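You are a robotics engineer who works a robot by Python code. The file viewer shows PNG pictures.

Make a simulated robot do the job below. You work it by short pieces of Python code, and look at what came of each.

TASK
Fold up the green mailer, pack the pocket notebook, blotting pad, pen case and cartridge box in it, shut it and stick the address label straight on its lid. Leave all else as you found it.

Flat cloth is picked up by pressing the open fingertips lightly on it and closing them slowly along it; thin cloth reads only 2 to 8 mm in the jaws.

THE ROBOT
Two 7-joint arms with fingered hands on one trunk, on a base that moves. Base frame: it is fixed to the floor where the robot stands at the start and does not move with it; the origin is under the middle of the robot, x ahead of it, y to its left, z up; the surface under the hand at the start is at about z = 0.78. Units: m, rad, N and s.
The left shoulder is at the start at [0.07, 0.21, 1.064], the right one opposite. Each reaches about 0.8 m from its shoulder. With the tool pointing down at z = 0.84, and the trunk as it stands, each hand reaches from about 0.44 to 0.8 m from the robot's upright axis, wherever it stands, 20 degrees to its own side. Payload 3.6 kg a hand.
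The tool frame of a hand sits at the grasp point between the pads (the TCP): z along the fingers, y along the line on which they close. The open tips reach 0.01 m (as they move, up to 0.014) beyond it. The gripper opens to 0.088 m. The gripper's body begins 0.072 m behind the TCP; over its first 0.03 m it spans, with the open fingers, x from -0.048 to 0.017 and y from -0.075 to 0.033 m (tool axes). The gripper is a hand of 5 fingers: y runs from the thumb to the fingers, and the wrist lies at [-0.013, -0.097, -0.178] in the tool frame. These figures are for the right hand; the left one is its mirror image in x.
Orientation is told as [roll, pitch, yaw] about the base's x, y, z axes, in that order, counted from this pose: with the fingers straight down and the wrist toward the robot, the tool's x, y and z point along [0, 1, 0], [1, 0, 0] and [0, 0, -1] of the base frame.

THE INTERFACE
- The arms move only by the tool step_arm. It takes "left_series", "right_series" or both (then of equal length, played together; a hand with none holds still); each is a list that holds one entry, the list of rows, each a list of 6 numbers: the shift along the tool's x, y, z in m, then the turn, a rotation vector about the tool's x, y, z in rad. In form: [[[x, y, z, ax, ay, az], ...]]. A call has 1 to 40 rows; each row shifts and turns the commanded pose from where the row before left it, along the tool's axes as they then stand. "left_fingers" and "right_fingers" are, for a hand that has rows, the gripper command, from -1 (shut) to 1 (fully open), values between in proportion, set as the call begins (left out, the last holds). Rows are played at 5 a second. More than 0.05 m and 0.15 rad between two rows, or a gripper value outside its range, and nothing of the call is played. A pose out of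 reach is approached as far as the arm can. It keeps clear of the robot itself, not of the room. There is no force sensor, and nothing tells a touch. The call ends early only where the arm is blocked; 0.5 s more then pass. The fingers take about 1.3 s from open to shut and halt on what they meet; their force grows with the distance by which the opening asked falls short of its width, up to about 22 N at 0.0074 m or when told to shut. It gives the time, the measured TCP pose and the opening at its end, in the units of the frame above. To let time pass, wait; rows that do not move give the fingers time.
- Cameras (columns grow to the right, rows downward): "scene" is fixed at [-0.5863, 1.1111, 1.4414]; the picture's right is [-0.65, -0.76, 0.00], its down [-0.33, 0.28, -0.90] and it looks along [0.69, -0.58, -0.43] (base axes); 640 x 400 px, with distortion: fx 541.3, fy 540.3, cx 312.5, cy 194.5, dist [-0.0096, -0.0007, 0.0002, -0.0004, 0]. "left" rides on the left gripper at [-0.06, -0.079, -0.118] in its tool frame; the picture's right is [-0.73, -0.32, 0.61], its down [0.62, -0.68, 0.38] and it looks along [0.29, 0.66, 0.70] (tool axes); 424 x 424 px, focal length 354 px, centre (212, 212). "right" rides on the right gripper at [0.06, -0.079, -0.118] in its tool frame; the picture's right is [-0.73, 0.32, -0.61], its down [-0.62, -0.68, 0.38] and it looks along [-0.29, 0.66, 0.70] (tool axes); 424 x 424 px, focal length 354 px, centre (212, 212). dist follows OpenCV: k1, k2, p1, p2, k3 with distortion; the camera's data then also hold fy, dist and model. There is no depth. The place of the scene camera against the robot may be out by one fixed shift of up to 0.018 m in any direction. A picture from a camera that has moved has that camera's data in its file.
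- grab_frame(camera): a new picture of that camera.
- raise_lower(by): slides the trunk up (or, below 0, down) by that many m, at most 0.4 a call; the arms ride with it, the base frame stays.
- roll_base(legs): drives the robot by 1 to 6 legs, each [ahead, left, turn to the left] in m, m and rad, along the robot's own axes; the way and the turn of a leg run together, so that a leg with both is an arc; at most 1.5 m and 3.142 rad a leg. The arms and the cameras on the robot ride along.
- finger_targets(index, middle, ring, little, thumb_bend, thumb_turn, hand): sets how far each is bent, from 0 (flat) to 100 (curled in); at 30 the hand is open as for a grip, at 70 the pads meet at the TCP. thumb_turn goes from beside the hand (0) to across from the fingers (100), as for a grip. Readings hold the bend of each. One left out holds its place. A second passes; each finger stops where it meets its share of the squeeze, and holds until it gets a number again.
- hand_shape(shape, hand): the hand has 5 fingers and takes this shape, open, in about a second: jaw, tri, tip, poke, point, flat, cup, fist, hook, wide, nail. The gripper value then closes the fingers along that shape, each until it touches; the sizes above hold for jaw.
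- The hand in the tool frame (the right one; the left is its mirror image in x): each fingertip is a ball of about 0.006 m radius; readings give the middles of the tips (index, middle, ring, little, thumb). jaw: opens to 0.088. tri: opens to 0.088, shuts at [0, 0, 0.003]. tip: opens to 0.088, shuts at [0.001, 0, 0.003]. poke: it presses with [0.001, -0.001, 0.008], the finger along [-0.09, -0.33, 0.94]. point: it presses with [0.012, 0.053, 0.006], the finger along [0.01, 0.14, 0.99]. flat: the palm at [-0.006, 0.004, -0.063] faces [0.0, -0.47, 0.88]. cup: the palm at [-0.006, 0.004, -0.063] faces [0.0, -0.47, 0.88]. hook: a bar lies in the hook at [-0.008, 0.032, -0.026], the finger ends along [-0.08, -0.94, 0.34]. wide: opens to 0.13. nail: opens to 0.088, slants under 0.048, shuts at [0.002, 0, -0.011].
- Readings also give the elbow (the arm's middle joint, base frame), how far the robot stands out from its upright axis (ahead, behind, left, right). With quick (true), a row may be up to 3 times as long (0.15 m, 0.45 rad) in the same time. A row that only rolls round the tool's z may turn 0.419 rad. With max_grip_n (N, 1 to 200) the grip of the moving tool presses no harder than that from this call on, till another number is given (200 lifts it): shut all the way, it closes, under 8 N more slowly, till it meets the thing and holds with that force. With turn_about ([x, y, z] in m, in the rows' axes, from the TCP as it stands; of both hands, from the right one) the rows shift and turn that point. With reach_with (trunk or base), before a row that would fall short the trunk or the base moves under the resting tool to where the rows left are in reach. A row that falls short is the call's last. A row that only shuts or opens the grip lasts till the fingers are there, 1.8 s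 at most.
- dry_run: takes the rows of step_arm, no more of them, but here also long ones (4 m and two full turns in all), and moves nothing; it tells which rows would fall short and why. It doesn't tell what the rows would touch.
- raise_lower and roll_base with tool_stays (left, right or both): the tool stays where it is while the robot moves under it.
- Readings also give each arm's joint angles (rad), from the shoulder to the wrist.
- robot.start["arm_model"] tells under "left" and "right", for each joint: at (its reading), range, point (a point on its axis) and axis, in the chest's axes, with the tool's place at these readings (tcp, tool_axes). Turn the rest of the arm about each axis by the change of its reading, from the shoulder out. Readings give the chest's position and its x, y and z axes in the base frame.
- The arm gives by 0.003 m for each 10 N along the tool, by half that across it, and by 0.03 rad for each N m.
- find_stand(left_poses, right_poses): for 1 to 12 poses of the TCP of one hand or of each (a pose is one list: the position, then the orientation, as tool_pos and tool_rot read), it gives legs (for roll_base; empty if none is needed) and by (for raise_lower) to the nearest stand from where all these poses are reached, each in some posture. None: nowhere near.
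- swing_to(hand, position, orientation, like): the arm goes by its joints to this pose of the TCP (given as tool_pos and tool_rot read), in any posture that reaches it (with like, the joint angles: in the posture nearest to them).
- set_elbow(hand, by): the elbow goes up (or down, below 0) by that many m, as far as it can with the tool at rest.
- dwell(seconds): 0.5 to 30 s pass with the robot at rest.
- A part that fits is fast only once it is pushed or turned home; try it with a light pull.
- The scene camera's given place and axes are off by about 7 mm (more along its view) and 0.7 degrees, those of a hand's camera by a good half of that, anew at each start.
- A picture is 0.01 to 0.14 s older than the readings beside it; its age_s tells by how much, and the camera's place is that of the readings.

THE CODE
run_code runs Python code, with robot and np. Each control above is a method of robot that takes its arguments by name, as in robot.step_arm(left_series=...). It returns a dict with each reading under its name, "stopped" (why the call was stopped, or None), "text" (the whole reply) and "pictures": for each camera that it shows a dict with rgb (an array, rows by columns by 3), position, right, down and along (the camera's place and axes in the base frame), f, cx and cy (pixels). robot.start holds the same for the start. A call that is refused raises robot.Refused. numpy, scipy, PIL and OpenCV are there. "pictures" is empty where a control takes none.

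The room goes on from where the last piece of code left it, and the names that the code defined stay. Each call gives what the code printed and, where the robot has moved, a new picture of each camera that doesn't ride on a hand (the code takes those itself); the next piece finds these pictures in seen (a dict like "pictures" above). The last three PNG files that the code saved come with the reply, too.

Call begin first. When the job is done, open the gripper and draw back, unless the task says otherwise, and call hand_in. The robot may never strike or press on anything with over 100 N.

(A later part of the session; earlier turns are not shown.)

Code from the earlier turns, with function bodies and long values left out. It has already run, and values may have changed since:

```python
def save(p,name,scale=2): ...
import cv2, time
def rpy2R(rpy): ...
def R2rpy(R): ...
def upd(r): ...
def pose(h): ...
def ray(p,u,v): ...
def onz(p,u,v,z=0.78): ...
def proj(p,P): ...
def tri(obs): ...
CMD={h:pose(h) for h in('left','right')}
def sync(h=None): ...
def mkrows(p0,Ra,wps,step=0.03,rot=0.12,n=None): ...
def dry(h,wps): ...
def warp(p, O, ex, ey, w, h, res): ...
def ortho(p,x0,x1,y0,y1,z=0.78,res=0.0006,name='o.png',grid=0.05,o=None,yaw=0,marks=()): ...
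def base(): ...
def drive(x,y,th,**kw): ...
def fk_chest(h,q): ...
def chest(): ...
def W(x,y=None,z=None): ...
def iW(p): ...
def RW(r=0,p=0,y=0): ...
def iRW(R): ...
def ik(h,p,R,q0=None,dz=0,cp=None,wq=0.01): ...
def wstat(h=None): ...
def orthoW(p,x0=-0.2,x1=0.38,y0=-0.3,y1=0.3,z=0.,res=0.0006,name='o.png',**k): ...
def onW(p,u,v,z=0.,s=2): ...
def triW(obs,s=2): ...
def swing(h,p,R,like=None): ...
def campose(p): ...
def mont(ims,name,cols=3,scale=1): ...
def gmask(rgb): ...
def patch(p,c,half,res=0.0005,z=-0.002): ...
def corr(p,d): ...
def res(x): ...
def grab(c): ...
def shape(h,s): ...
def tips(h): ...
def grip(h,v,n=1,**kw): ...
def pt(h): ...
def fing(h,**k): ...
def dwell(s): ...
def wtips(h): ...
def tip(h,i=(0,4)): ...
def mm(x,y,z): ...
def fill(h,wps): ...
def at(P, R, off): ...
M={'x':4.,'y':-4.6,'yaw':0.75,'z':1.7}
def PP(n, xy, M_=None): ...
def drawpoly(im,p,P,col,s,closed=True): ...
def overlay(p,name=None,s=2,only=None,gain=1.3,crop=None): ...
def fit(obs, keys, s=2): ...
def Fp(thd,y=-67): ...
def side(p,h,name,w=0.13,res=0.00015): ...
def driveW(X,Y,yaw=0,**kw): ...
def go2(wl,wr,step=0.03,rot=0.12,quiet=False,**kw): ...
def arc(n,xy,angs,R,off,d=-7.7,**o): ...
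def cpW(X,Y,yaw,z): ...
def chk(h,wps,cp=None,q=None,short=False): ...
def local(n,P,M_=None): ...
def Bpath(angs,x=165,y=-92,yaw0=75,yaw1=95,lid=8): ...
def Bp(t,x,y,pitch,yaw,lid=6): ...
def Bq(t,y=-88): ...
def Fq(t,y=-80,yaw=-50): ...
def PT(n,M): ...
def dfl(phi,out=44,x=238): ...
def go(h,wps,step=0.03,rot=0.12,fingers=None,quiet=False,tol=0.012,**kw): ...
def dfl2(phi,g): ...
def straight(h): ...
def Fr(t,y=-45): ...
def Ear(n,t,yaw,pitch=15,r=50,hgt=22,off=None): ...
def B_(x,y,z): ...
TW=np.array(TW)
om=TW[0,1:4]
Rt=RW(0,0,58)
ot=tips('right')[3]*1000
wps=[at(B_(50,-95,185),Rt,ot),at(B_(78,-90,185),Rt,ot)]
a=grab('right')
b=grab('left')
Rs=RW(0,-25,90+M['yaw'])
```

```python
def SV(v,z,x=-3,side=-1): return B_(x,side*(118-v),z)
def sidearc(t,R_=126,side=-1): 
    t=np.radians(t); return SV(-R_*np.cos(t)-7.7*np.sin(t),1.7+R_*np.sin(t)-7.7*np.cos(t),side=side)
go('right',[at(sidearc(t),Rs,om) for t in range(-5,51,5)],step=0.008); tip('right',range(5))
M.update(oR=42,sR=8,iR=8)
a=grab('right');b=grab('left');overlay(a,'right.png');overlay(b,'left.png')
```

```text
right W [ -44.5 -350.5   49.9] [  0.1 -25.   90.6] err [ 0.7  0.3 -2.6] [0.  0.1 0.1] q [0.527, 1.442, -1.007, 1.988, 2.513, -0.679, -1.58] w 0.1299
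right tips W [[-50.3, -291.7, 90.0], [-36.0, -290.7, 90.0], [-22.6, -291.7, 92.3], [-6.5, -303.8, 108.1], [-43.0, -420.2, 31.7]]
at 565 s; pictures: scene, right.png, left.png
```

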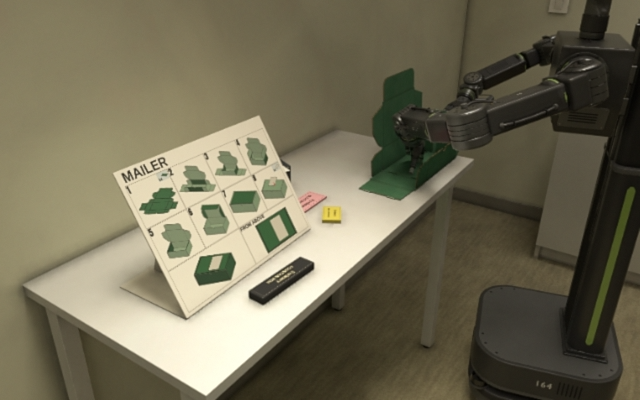

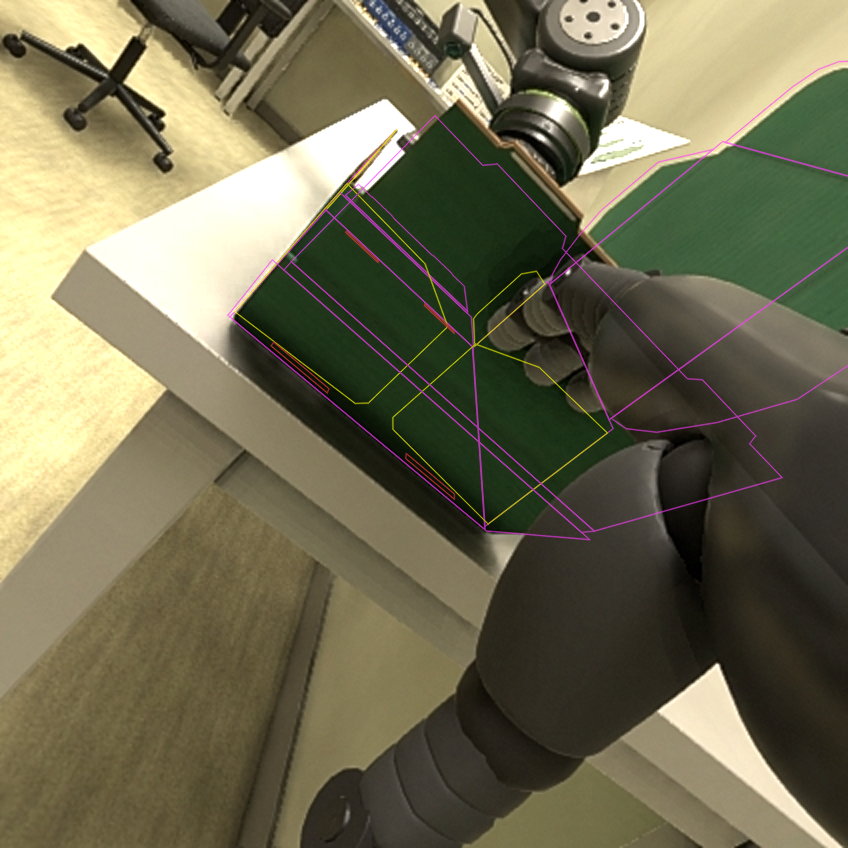

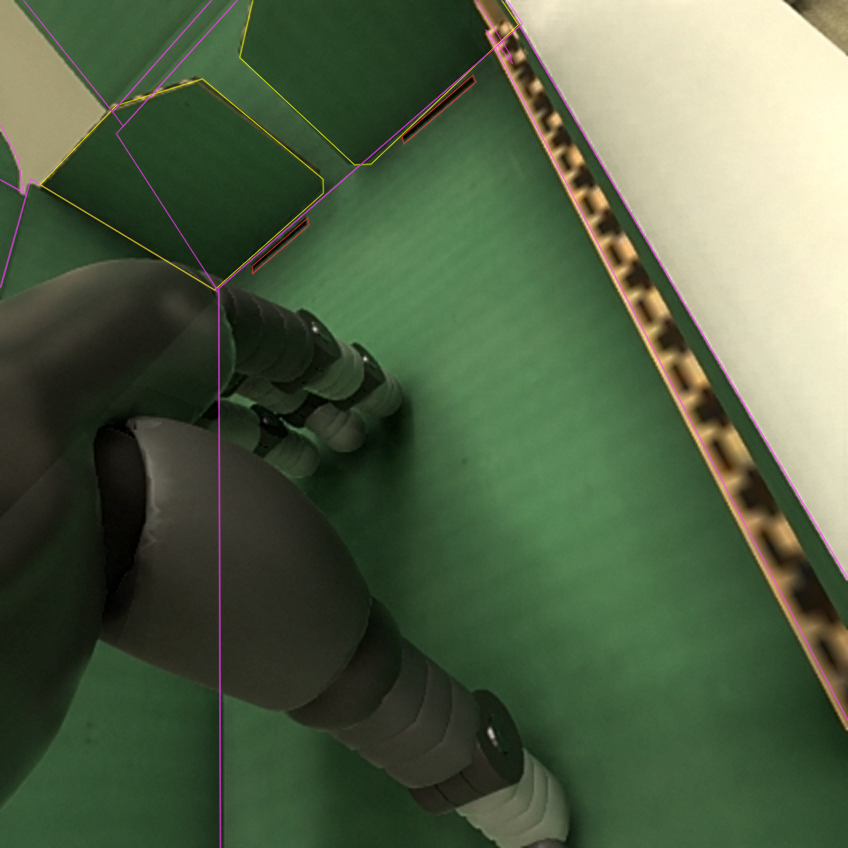

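```python
def Cpsi(psi,r=48):
    p=np.radians(psi); return np.array([6.5+r*np.sin(p)-7.7*np.cos(p),74.7+r*np.cos(p)+7.7*np.sin(p)])
def foff(g,side=-1):
    o=np.array([np.interp(g,TW[::-1,0],TW[::-1,k]) for k in(1,2,3)]); o[0]*=-side; return o
def rollstep(h,C,g,pitch,n=3,side=-1,x=-3):
    R=RW(0,pitch,-side*90+M['yaw']); wp=at(SV(C[0],C[1],x,side),R,foff(g,side))
    rows=mkrows(*CMD[h],[wp],n=n)
    r=upd(robot.step_arm(**{h+'_series':[rows],h+'_fingers':float(g)})); CMD[h]=wp
    t=local('base',wtips(h)*1000); f=t[:3].mean(0)
    print('g%.2f'%g,'fingers v,z',np.round([118-side*f[1],f[2]+1.7],1),'want',np.round(C,1),'thumb',np.round([118-side*t[4,1],t[4,2]+1.7],1),r['stopped'],np.round(np.linalg.norm(pose(h)[0]-wp[0])*1000,1))
go('right',[at(sidearc(t),Rs,om) for t in range(55,96,5)],step=0.008)
M.update(oR=84,sR=10,iR=10)
ims=[overlay(grab('right'),s=1.5),overlay(grab('left'),s=1.5)]
for psi,g,r_ in ((15,0.85,50),(25,0.7,50),(35,0.55,49),(45,0.4,48)):
    rollstep('right',Cpsi(psi,r_),g,-25)
M.update(oR=90,sR=23,iR=22)
ims+=[overlay(grab('right'),s=1.5),overlay(grab('left'),s=1.5)]
mont(ims,'m.png',cols=2)
```

```text
right W [ -45.6 -261.7   84.6] [  0.1 -25.   90.6] err [ 0.4 -1.  -2.5] [0.  0.1 0.1] q [0.728, 1.251, -1.061, 2.105, 2.072, -0.592, -1.023] w 0.1299
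g0.85 fingers v,z [  7.5 121.4] want [ 12. 125.] thumb [-96.5  66.8] None 3.0
g0.70 fingers v,z [ 18.  122.4] want [ 20.7 123.3] thumb [-91.   70.2] None 1.7
g0.55 fingers v,z [ 26.8 117.9] want [ 28.3 119.3] thumb [-74.8  70.8] None 1.6
g0.40 fingers v,z [ 33.6 113. ] want [ 35.  114.1] thumb [-59.8  68.9] None 2.8
at 574 s; pictures: scene, m.png
```

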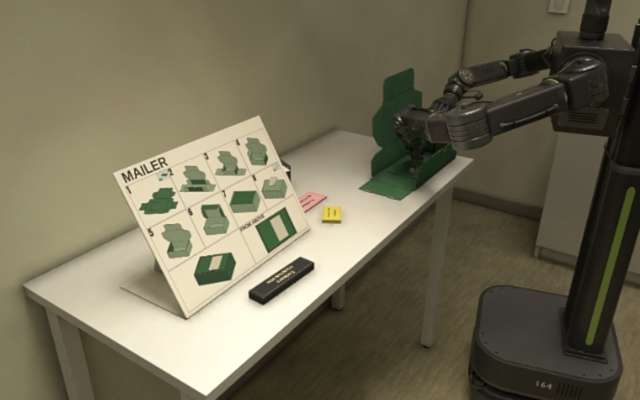

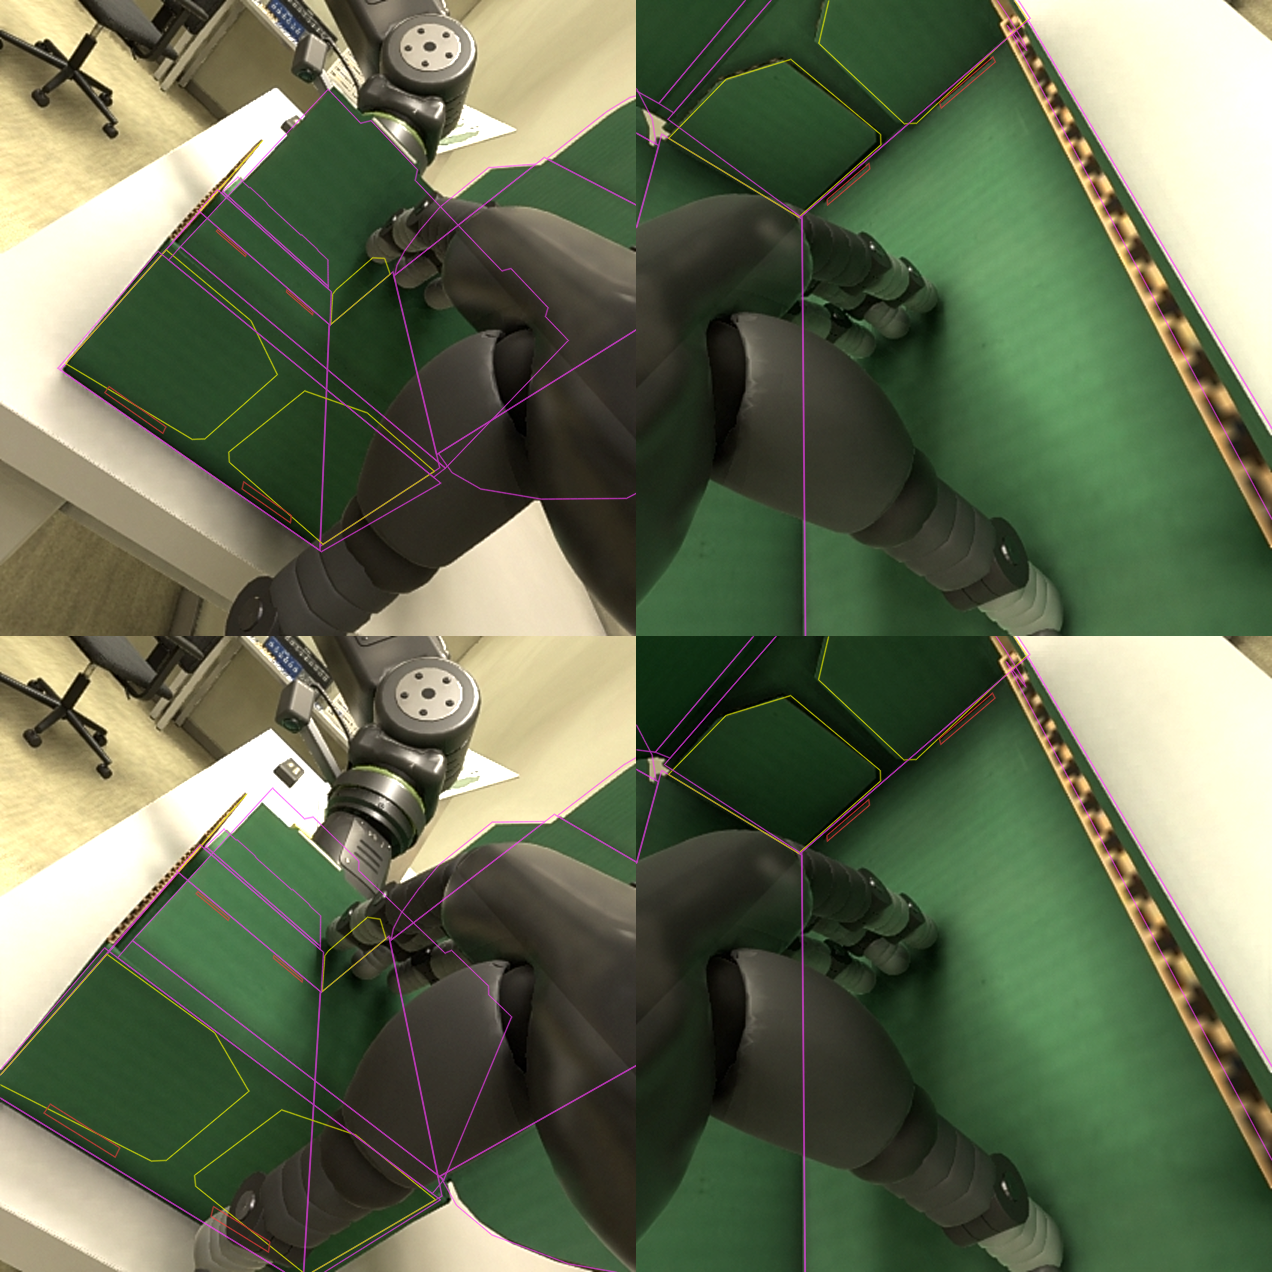

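```python
def pinchstep(h,C,T,n=3,side=-1,x=-3,extra=0):
    d=np.array(C)-np.array(T); pitch=-np.degrees(np.arctan2(d[1],d[0])); L=np.linalg.norm(d)-extra
    g=np.interp(L,(TW[:,2]-TW[:,5])[::-1],TW[::-1,0]); rollstep(h,C,g,pitch,n,side,x)
for psi,g in ((55,0.25),(65,0.12),(75,0.0)):
    rollstep('right',Cpsi(psi),g,-24)
pinchstep('right',Cpsi(85),(-9,58)); pinchstep('right',Cpsi(95),(-8,57))
M.update(oR=90,sR=48,iR=47)
ims=[overlay(grab('right'),s=1.5),overlay(grab('left'),s=1.5)]
pinchstep('right',Cpsi(105),(-7.5,56)); pinchstep('right',Cpsi(115),(-7.5,55)); pinchstep('right',Cpsi(125),(-7.5,53))
M.update(oR=90,sR=63,iR=62)
ims+=[overlay(grab('right'),s=1.5),overlay(grab('left'),s=1.5)]
mont(ims,'m.png',cols=2)
```

```text
g0.25 fingers v,z [ 39.5 106.9] want [ 41.4 108.5] thumb [-44.8  68.5] None 3.1
g0.12 fingers v,z [ 46.3 101.3] want [ 46.7 102. ] thumb [-31.5  65.9] None 2.2
g0.00 fingers v,z [49.5 94.3] want [50.9 94.6] thumb [-21.5  61.4] None 2.7
g-0.14 fingers v,z [52.8 86.5] want [53.6 86.6] thumb [-12.   57.2] None 1.5
g-0.18 fingers v,z [55.1 78.3] want [55.  78.2] thumb [-8.3 56.2] None 1.0
g-0.23 fingers v,z [54.1 69.6] want [54.9 69.7] thumb [-7.4 54.9] None 1.2
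g-0.27 fingers v,z [53.8 61.4] want [53.3 61.4] thumb [-6.6 54.4] None 1.0
g-0.32 fingers v,z [46.6 53.9] want [50.2 53.5] thumb [-4.4 54.1] None 0.9
at 583 s; pictures: scene, m.png
```

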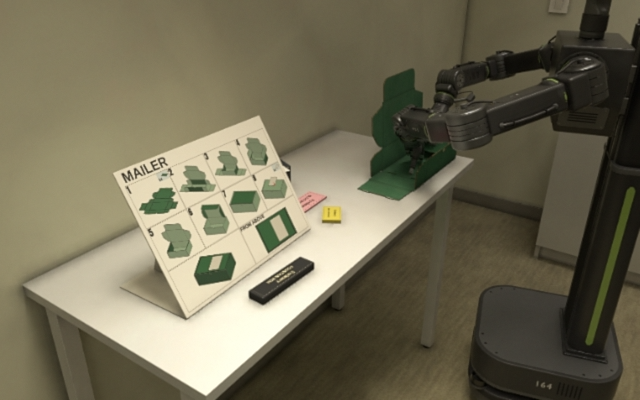

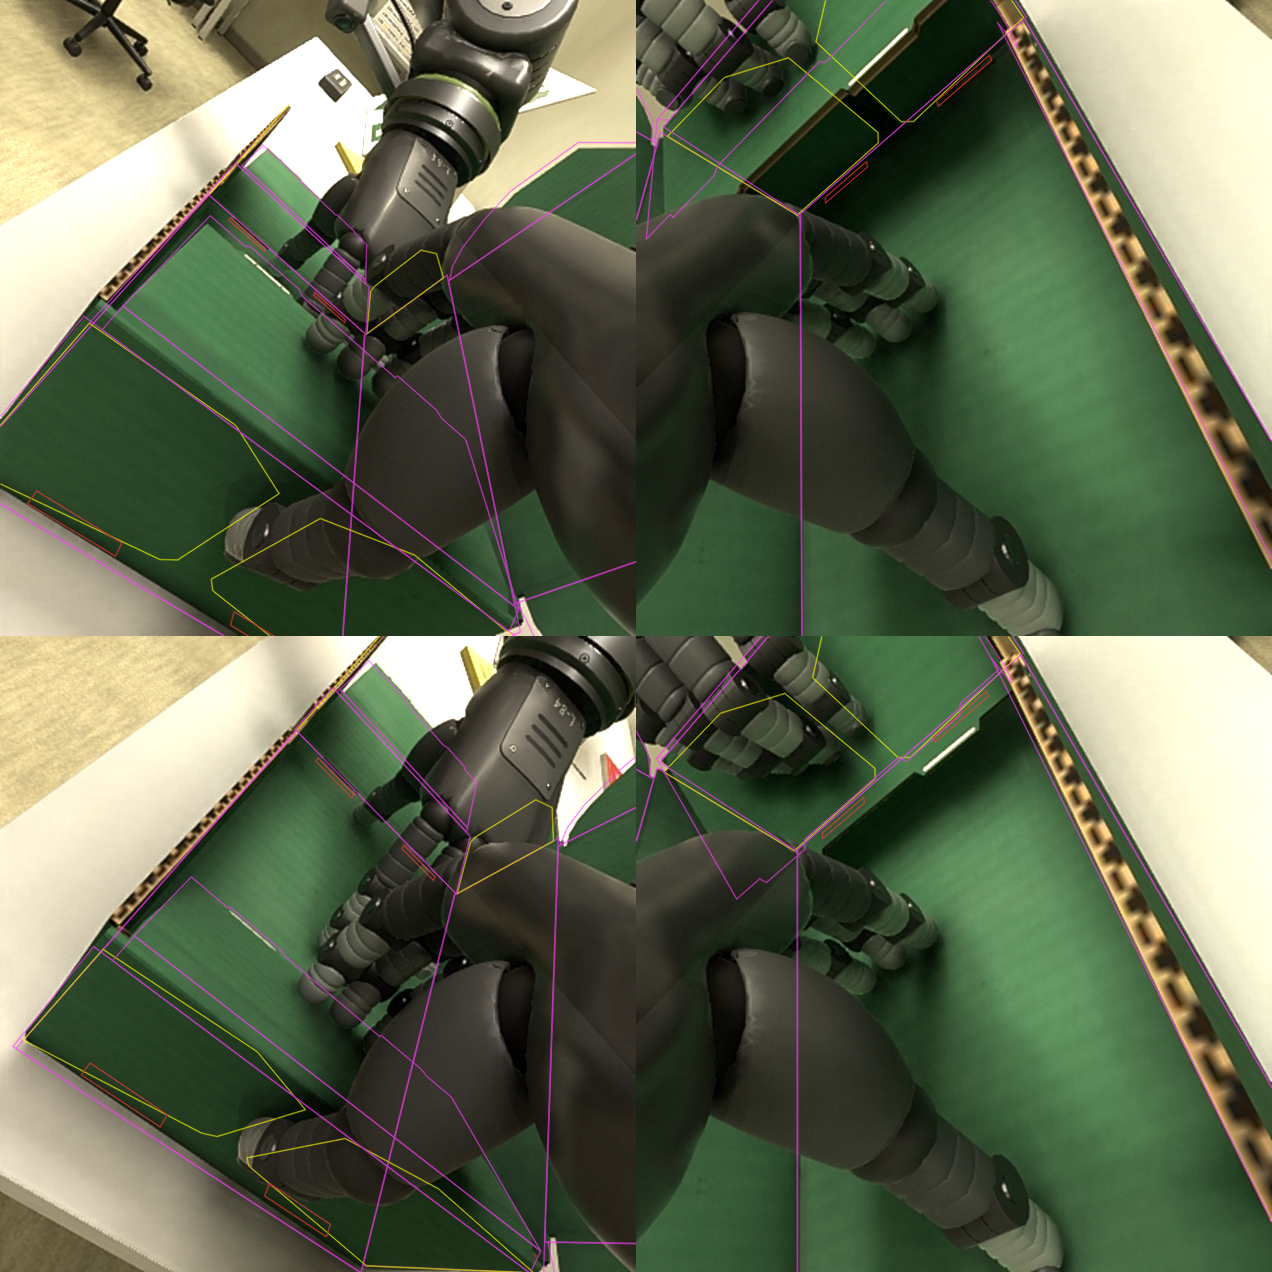

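```python
M['y']+=2
pinchstep('right',Cpsi(137),(-7.5,50)); pinchstep('right',Cpsi(148),(-7.5,45)); pinchstep('right',Cpsi(158),(-7.5,40))
M.update(oR=90,sR=80,iR=80)
b0=grab('left')
pinchstep('right',Cpsi(167),(-7.5,35)); b1=grab('left')
pinchstep('right',Cpsi(174),(-7.5,31)); b2=grab('left')
pinchstep('right',Cpsi(180),(-7.5,28)); 
M.update(oR=90,sR=90,iR=90)
a=grab('right');b=grab('left')
def crop(p,u0,v0,u1,v1,s=4,gain=2.0):
    im=cv2.resize(p['rgb'][v0:v1,u0:u1],None,fx=s,fy=s,interpolation=cv2.INTER_CUBIC); return np.clip(im*float(gain),0,255).astype(np.uint8)
mont([crop(p,90,0,280,170,3) for p in (b0,b1,b2,b)],'m.png',cols=2); overlay(a,'right.png');overlay(b,'left.png'); pt('right')
```

```text
g-0.40 fingers v,z [42.1 44.3] want [44.9 44.8] thumb [-6.7 48.9] None 1.7
g-0.50 fingers v,z [34.5 37.4] want [38.5 38.1] thumb [-6.6 43.4] None 1.4
g-0.59 fingers v,z [27.9 33.7] want [31.6 33.1] thumb [-6.  39.6] None 1.0
g-0.70 fingers v,z [26.9 31.2] want [24.8 29.7] thumb [-4.7 37.2] None 2.7
g-0.78 fingers v,z [25.1 32.3] want [19.2 27.8] thumb [-5.4 37.3] None 5.5
g-0.85 fingers v,z [25.  32.8] want [14.2 26.7] thumb [-5.1 34.7] None 7.3
wide [60.0, 60.0, 61.0, 66.0, 61.0, 100.0] 0.0201 [[6.0, 17.4, 2.6], [-8.6, 18.1, 2.7], [-22.0, 15.9, -0.2], [-35.7, 12.3, -9.4], [0.0, -13.0, 1.4]]
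at 590 s; pictures: scene, m.png, right.png, left.png
```

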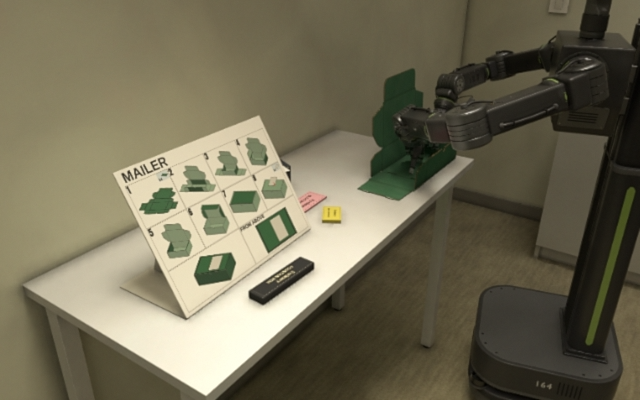

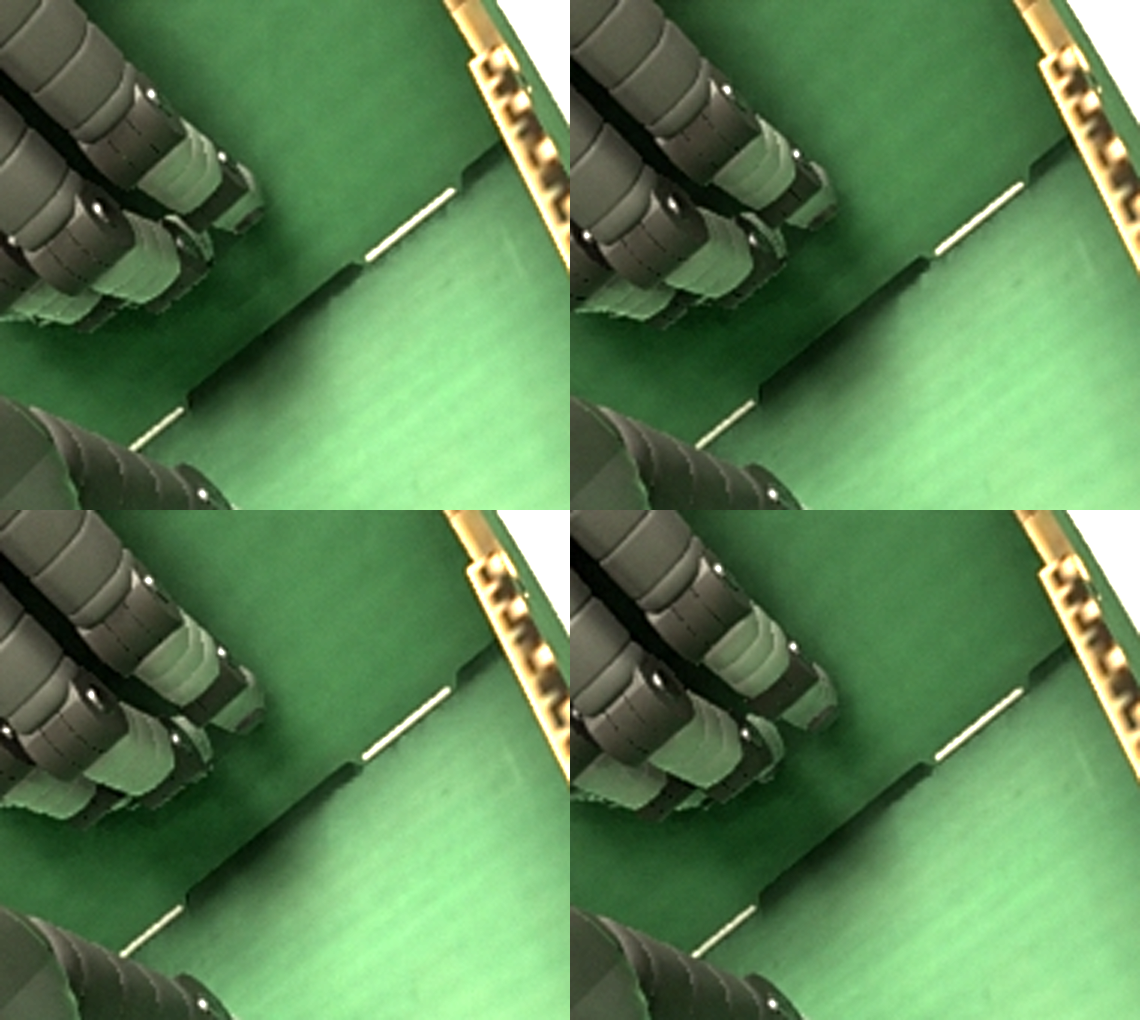

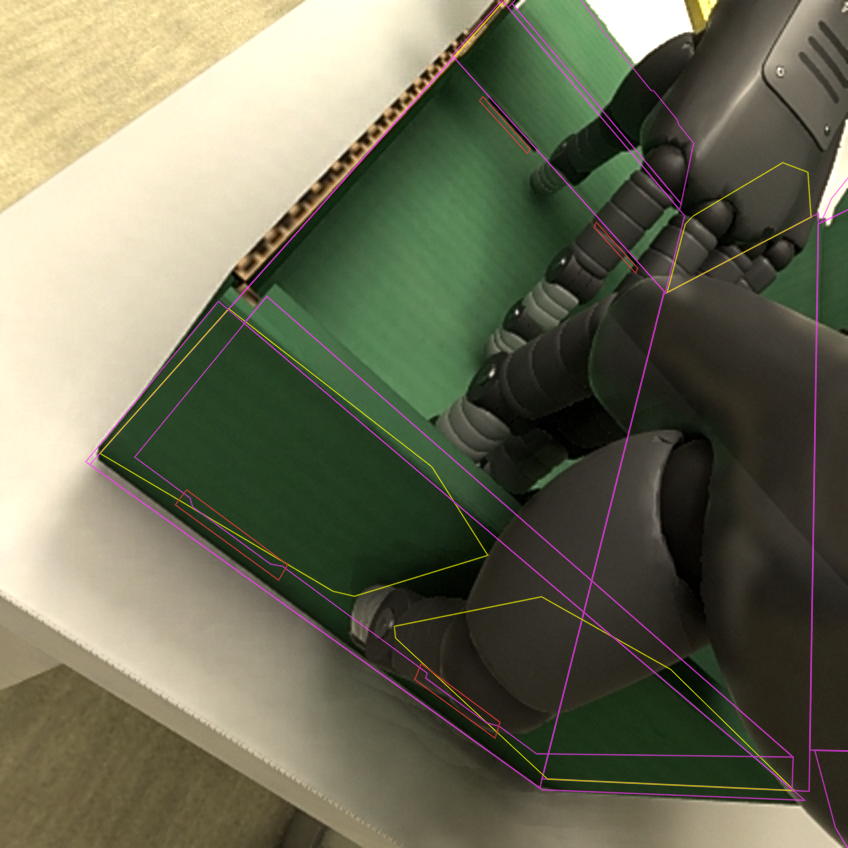

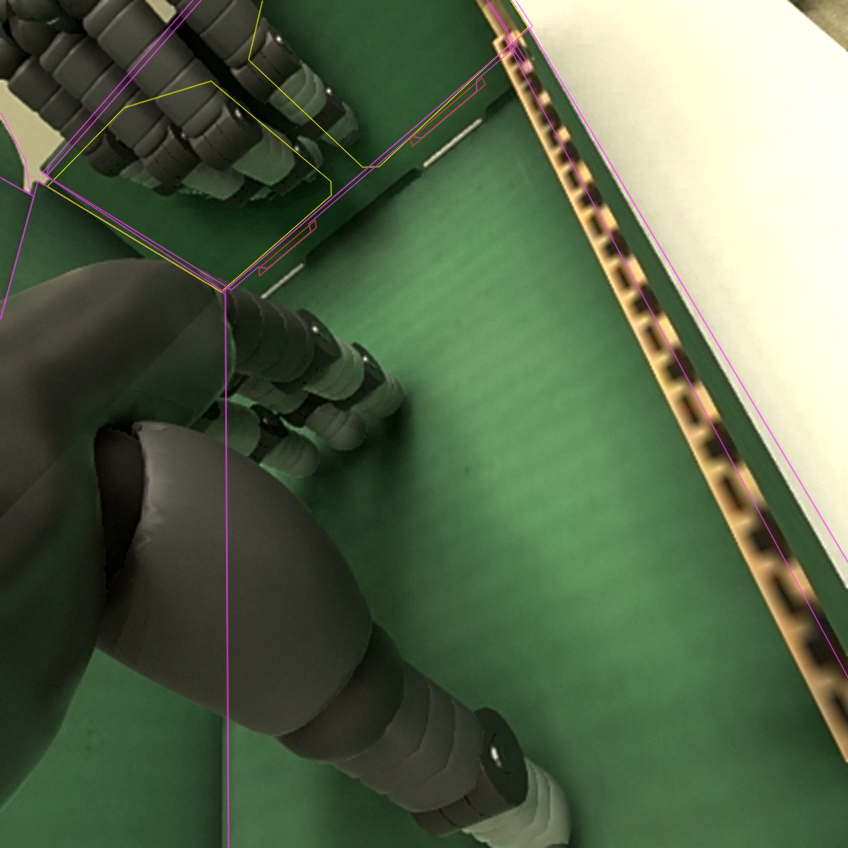

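```python
wstat('right')
ims=[]
for dz in (0.004,0.004,0.003):
    go('right',(CMD['right'][0]+[0,0,dz],None),step=0.002); pt('right'); ims.append(grab('left'))
mont([crop(p,90,0,280,170,3) for p in ims],'m.png',cols=3)
```

```text
right W [ -45.  -194.7   35.4] [-0.5  3.1 90.7] err [1.2 4.7 5.5] [ 0.3 -0.5  0.2] q [1.082, 0.852, -1.382, 2.026, 1.307, -0.958, -0.204] w 0.0201
right W [ -45.3 -197.4   35.4] [-0.3  3.2 90.6] err [0.9 2.  1.5] [ 0.2 -0.3  0.1] q [1.084, 0.855, -1.381, 2.03, 1.311, -0.963, -0.201] w 0.0196
wide [60.0, 60.0, 61.0, 66.0, 62.0, 100.0] 0.0196 [[5.2, 17.1, 3.0], [-8.4, 17.4, 2.2], [-22.0, 15.9, -0.2], [-35.7, 12.3, -9.4], [-0.1, -11.9, 0.7]]
right W [ -43.9 -199.1   34.9] [-0.2  3.6 90.6] err [ 2.2  0.3 -3. ] [-0.1 -0.2  0.1] q [1.086, 0.859, -1.381, 2.033, 1.312, -0.972, -0.197] w 0.0157
wide [64.0, 64.0, 64.0, 68.0, 64.0, 100.0] 0.0157 [[5.2, 13.0, 2.6], [-8.7, 14.9, 3.3], [-22.6, 12.6, -0.9], [-35.4, 10.6, -11.5], [-0.1, -7.9, -0.1]]
right W [ -45.1 -199.    39.1] [-0.2  3.6 90.6] err [ 1.1  0.4 -1.8] [-0.1 -0.2  0.1] q [1.089, 0.862, -1.374, 2.039, 1.323, -0.977, -0.199] w 0.0094
wide [65.0, 65.0, 65.0, 68.0, 66.0, 100.0] 0.0094 [[4.9, 11.7, 2.2], [-10.9, 12.6, 2.7], [-22.7, 11.6, -0.3], [-36.3, 9.7, -9.4], [-0.5, -8.2, 1.8]]
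at 594 s; pictures: scene, m.png
```

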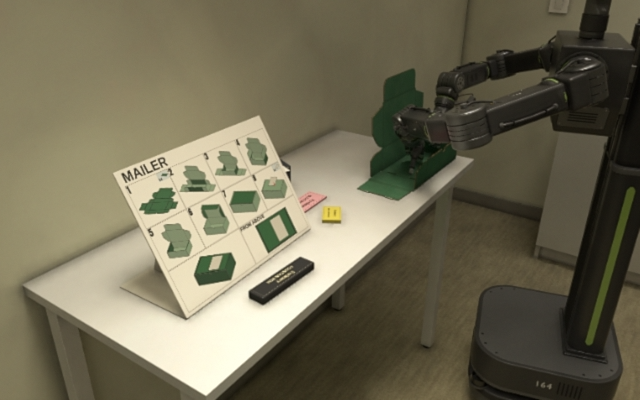

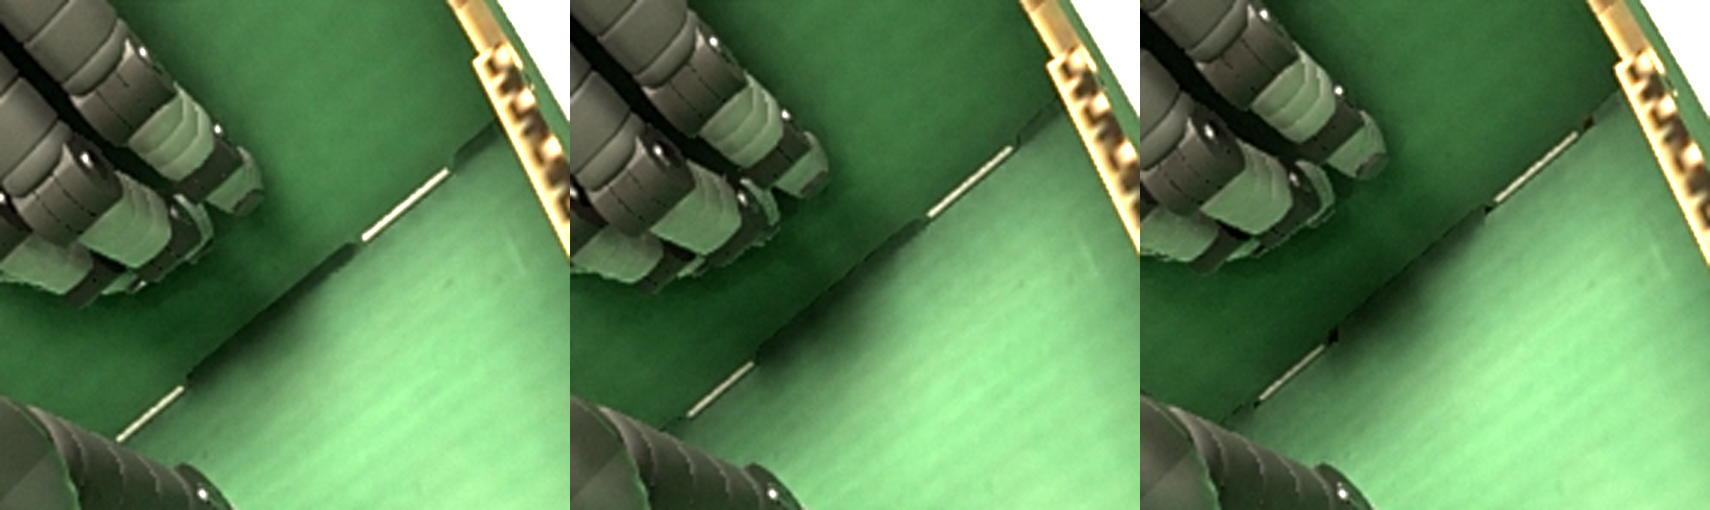

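```python
grip('right',-1,max_grip_n=15); pt('right'); ims=[grab('left')]
go('right',(CMD['right'][0]+[0,0,-0.005],None),step=0.002); ims.append(grab('left'))
grip('right',-0.3); dwell(0.5); ims.append(grab('left'))
go('right',(CMD['right'][0]+[0,0,0.075],None),step=0.015); ims.append(grab('left'))
mont([crop(p,90,0,280,170,3) for p in ims],'m.png',cols=2)
a=grab('right');b=grab('left');overlay(a,'right.png');save(b,'left.png')
```

```text
wide [67.0, 66.0, 66.0, 68.0, 67.0, 100.0] 0.0104 [[5.1, 11.1, 3.4], [-8.9, 11.8, 1.8], [-23.1, 9.7, 1.0], [-35.6, 8.5, -10.0], [0.3, -6.6, 0.9]]
right W [ -45.9 -199.8   38. ] [-0.2  3.6 90.6] err [ 0.3 -0.4  2.1] [-0.1 -0.2  0.1] q [1.086, 0.862, -1.375, 2.035, 1.319, -0.972, -0.204] w 0.0104
right W [ -45.1 -198.4  110.8] [-0.3  3.6 90.5] err [ 1.   1.  -0.1] [-0.2 -0.3 -0. ] q [1.206, 0.873, -1.285, 2.101, 1.445, -1.11, -0.141] w 0.0448
at 603 s; pictures: scene, m.png, right.png, left.png
```

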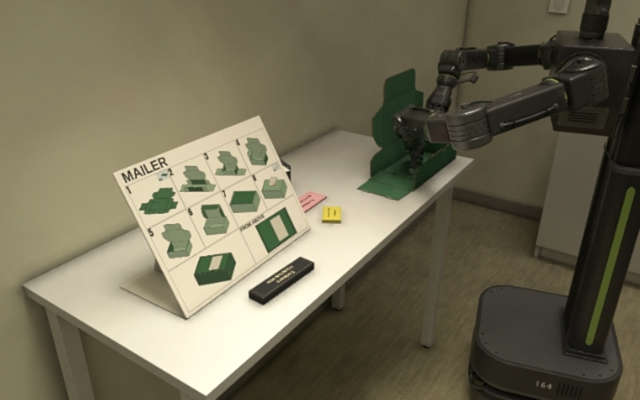

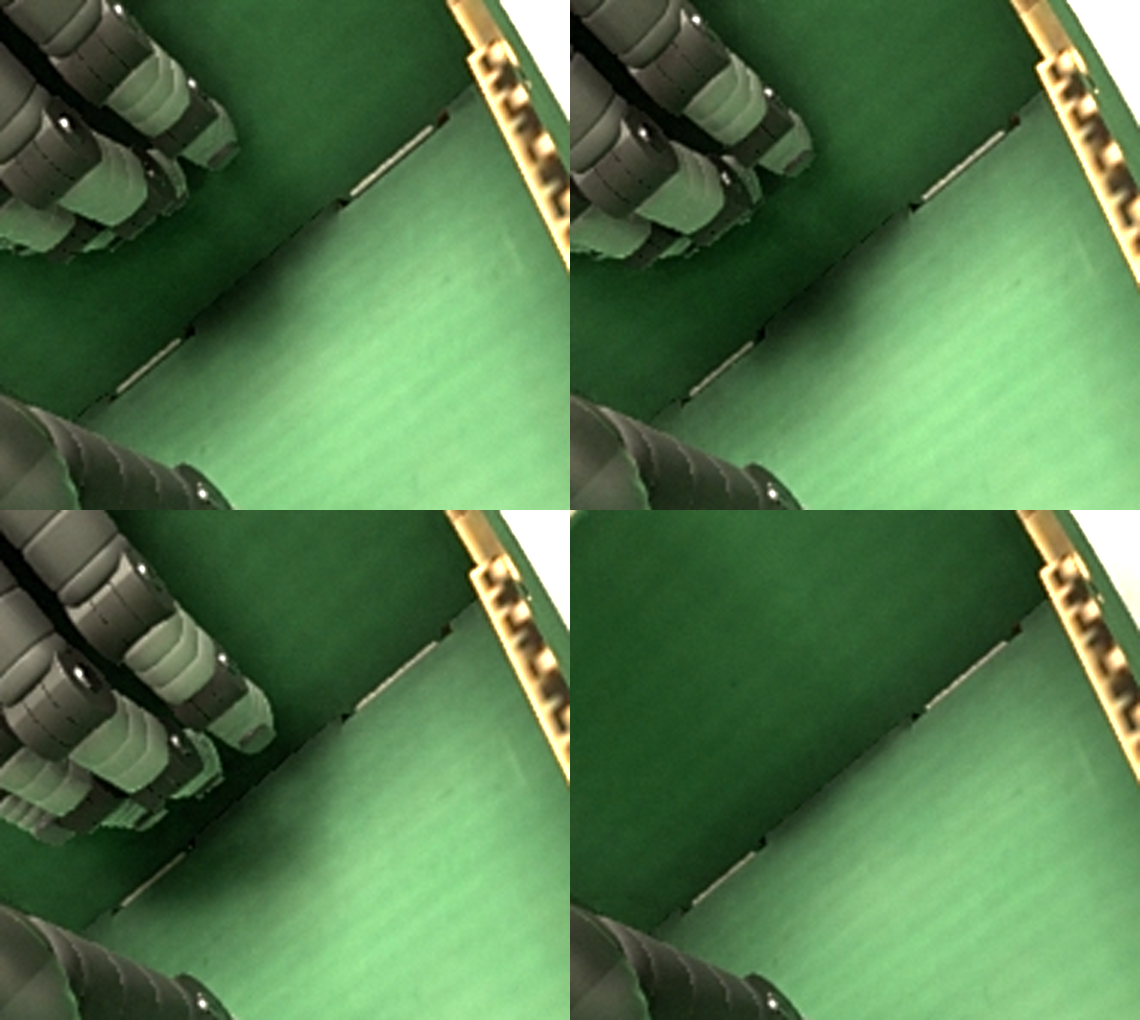

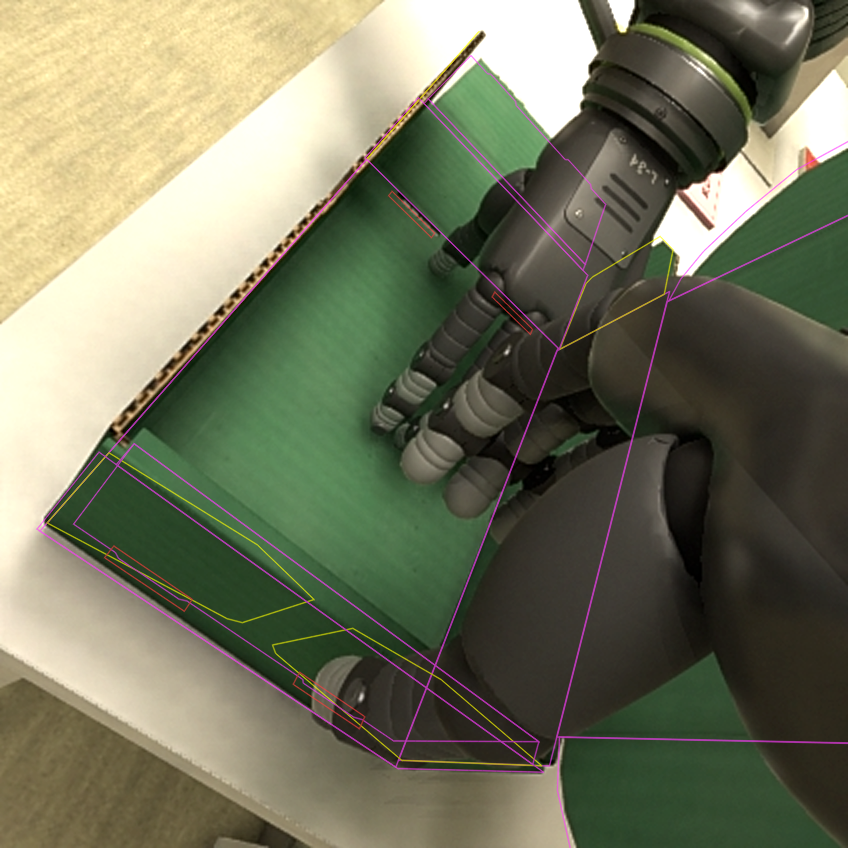

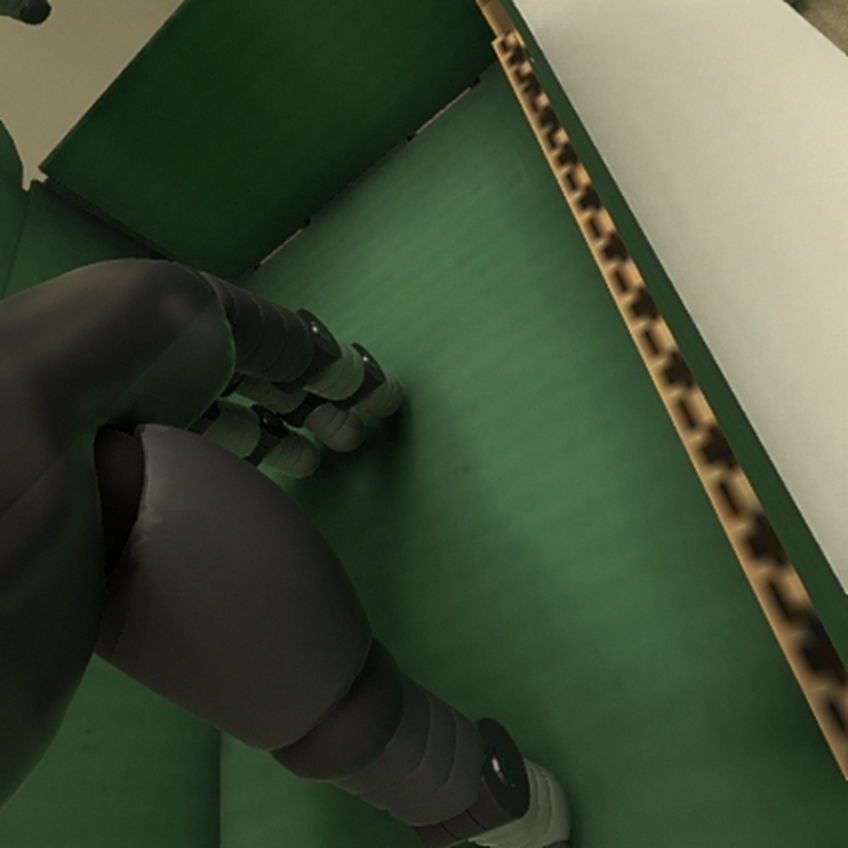

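```python
go('left',[(mm(*B_(-6,42,110)),None),(mm(*B_(-70,160,200)),RW(0,10,-60))],step=0.02)
shape('left','flat')
go('right',[(mm(*B_(-40,-110,130)),RW(0,0,60)),(mm(*B_(-73,-35,125)),RW(0,0,M['yaw']))],step=0.03)
shape('right','jaw'); grip('right',-0.1)
a=grab('right');b=grab('left');overlay(a,'right.png');overlay(b,'left.png')
```

```text
left W [-106.7   74.   200.1] [ -0.3   9.7 -60.2] err [ 0.2 -0.8  0.1] [-0.4  0.2 -0.2] q [1.642, 1.112, -1.484, 2.011, 1.862, -1.26, -0.431] w 0.0796
right W [-109.9 -120.1  123.4] [0.1 0.1 0.4] err [-1.9  0.1 -1.6] [ 0.1  0.1 -0.1] q [2.032, 0.094, -2.054, 2.218, 1.216, -1.415, 2.423] w 0.0448
at 617 s; pictures: scene, right.png, left.png
```

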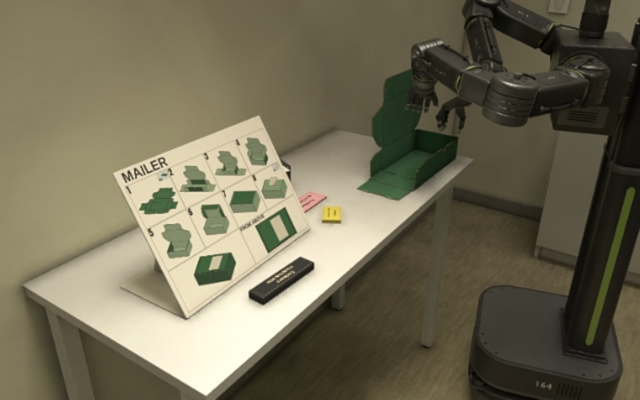

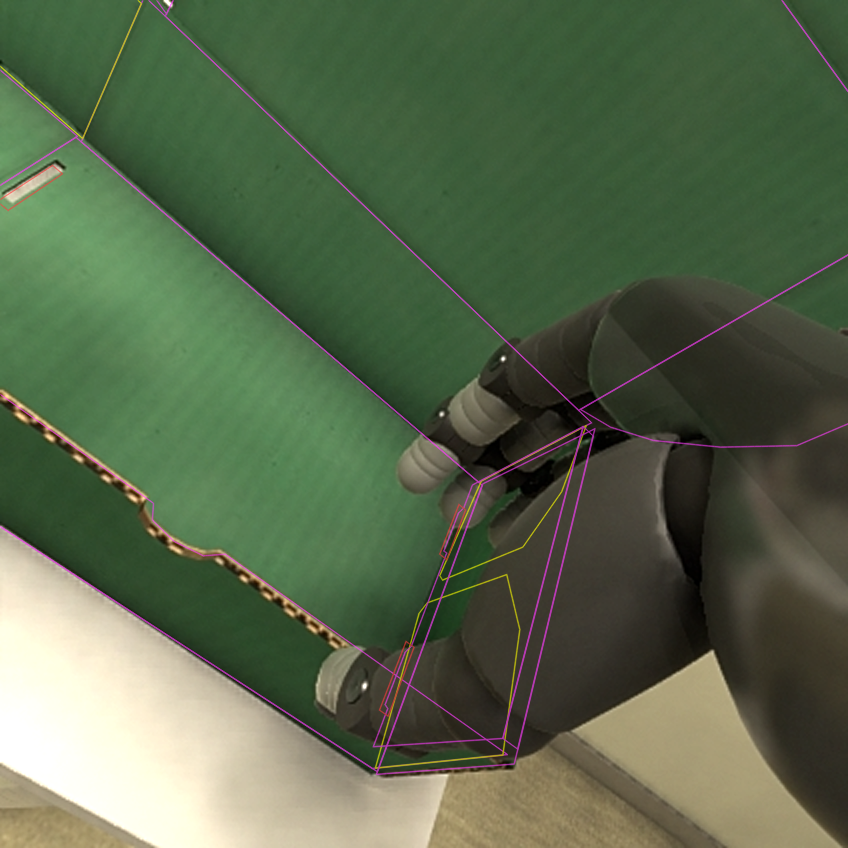

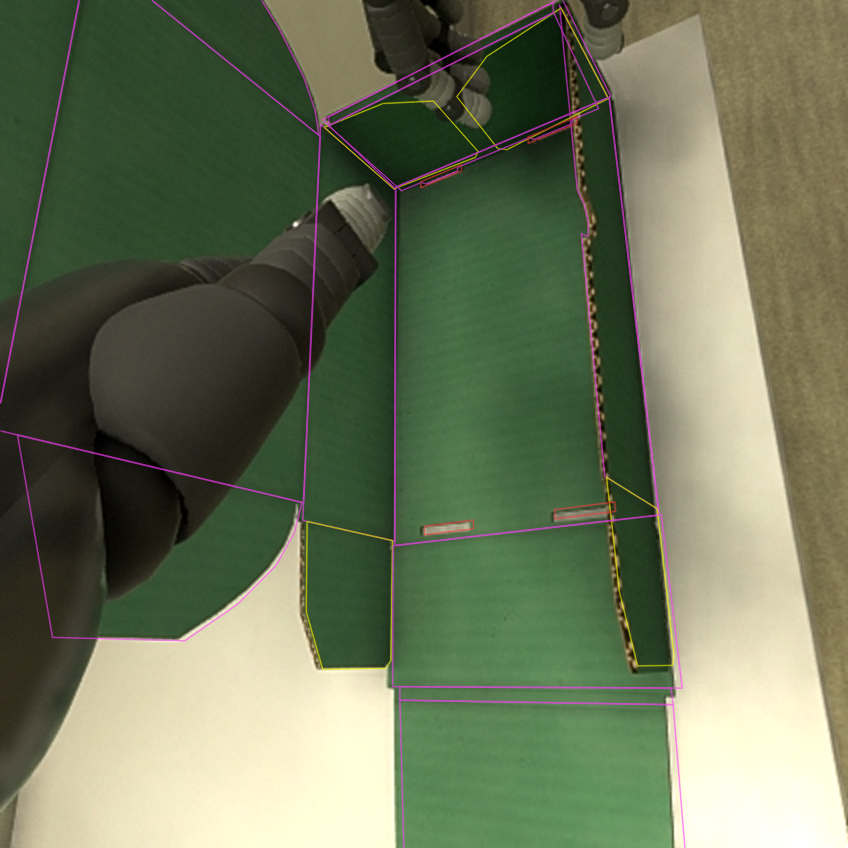

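```python
M['yaw']=0.0; M['y']+=1
def hold_pose(Mi,x=-73,y=-35,z=50): return (mm(*PP('base',(x,y,z-1.7),Mi)),RW(0,0,Mi['yaw']))
go('right',hold_pose(M),step=0.015)
grip('right',-1,max_grip_n=10); pt('right')
Ms=dict(M); Mt=dict(M,x=-45,y=-75,yaw=46)
wps=[hold_pose({k:Ms[k]+(Mt[k]-Ms[k])*f for k in Ms},z=51) for f in np.linspace(0.1,1,10)]
go('right',wps,step=0.008,rot=0.05); M.update(Mt)
grip('right',-0.1)
go('right',[hold_pose(M,z=125)],step=0.02)
a=grab('right');b=grab('left');overlay(a,'right.png');overlay(b,'left.png')
```

```text
right W [-108.2 -116.8   47.9] [-0.2  0.  -0.2] err [ 0.1  1.7 -2.1] [-0.2  0.  -0.2] q [1.897, -0.021, -2.224, 2.136, 1.058, -1.354, 2.555] w 0.0395
jaw [70.0, 72.0, 71.0, 72.0, 67.0, 100.0] 0.0 [[5.2, 0.7, 3.5], [-10.2, 2.7, 1.9], [-23.3, 0.8, 1.3], [-35.8, 1.0, -9.9], [0.2, -9.4, 2.3]]
right W [ -70.8 -152.5   48.4] [-0.2  0.3 46. ] err [-0.3 -0.7 -2.6] [-0.4  0.  -0. ] q [1.824, 0.489, -2.253, 2.253, 0.595, -0.916, 1.679] w 0.0
right W [ -71.3 -151.2  123.5] [-0.1  0.3 46. ] err [-0.8  0.6 -1.5] [-0.3  0.1 -0. ] q [2.035, 0.529, -2.187, 2.321, 0.866, -0.89, 1.573] w 0.039
at 628 s; pictures: scene, right.png, left.png
```

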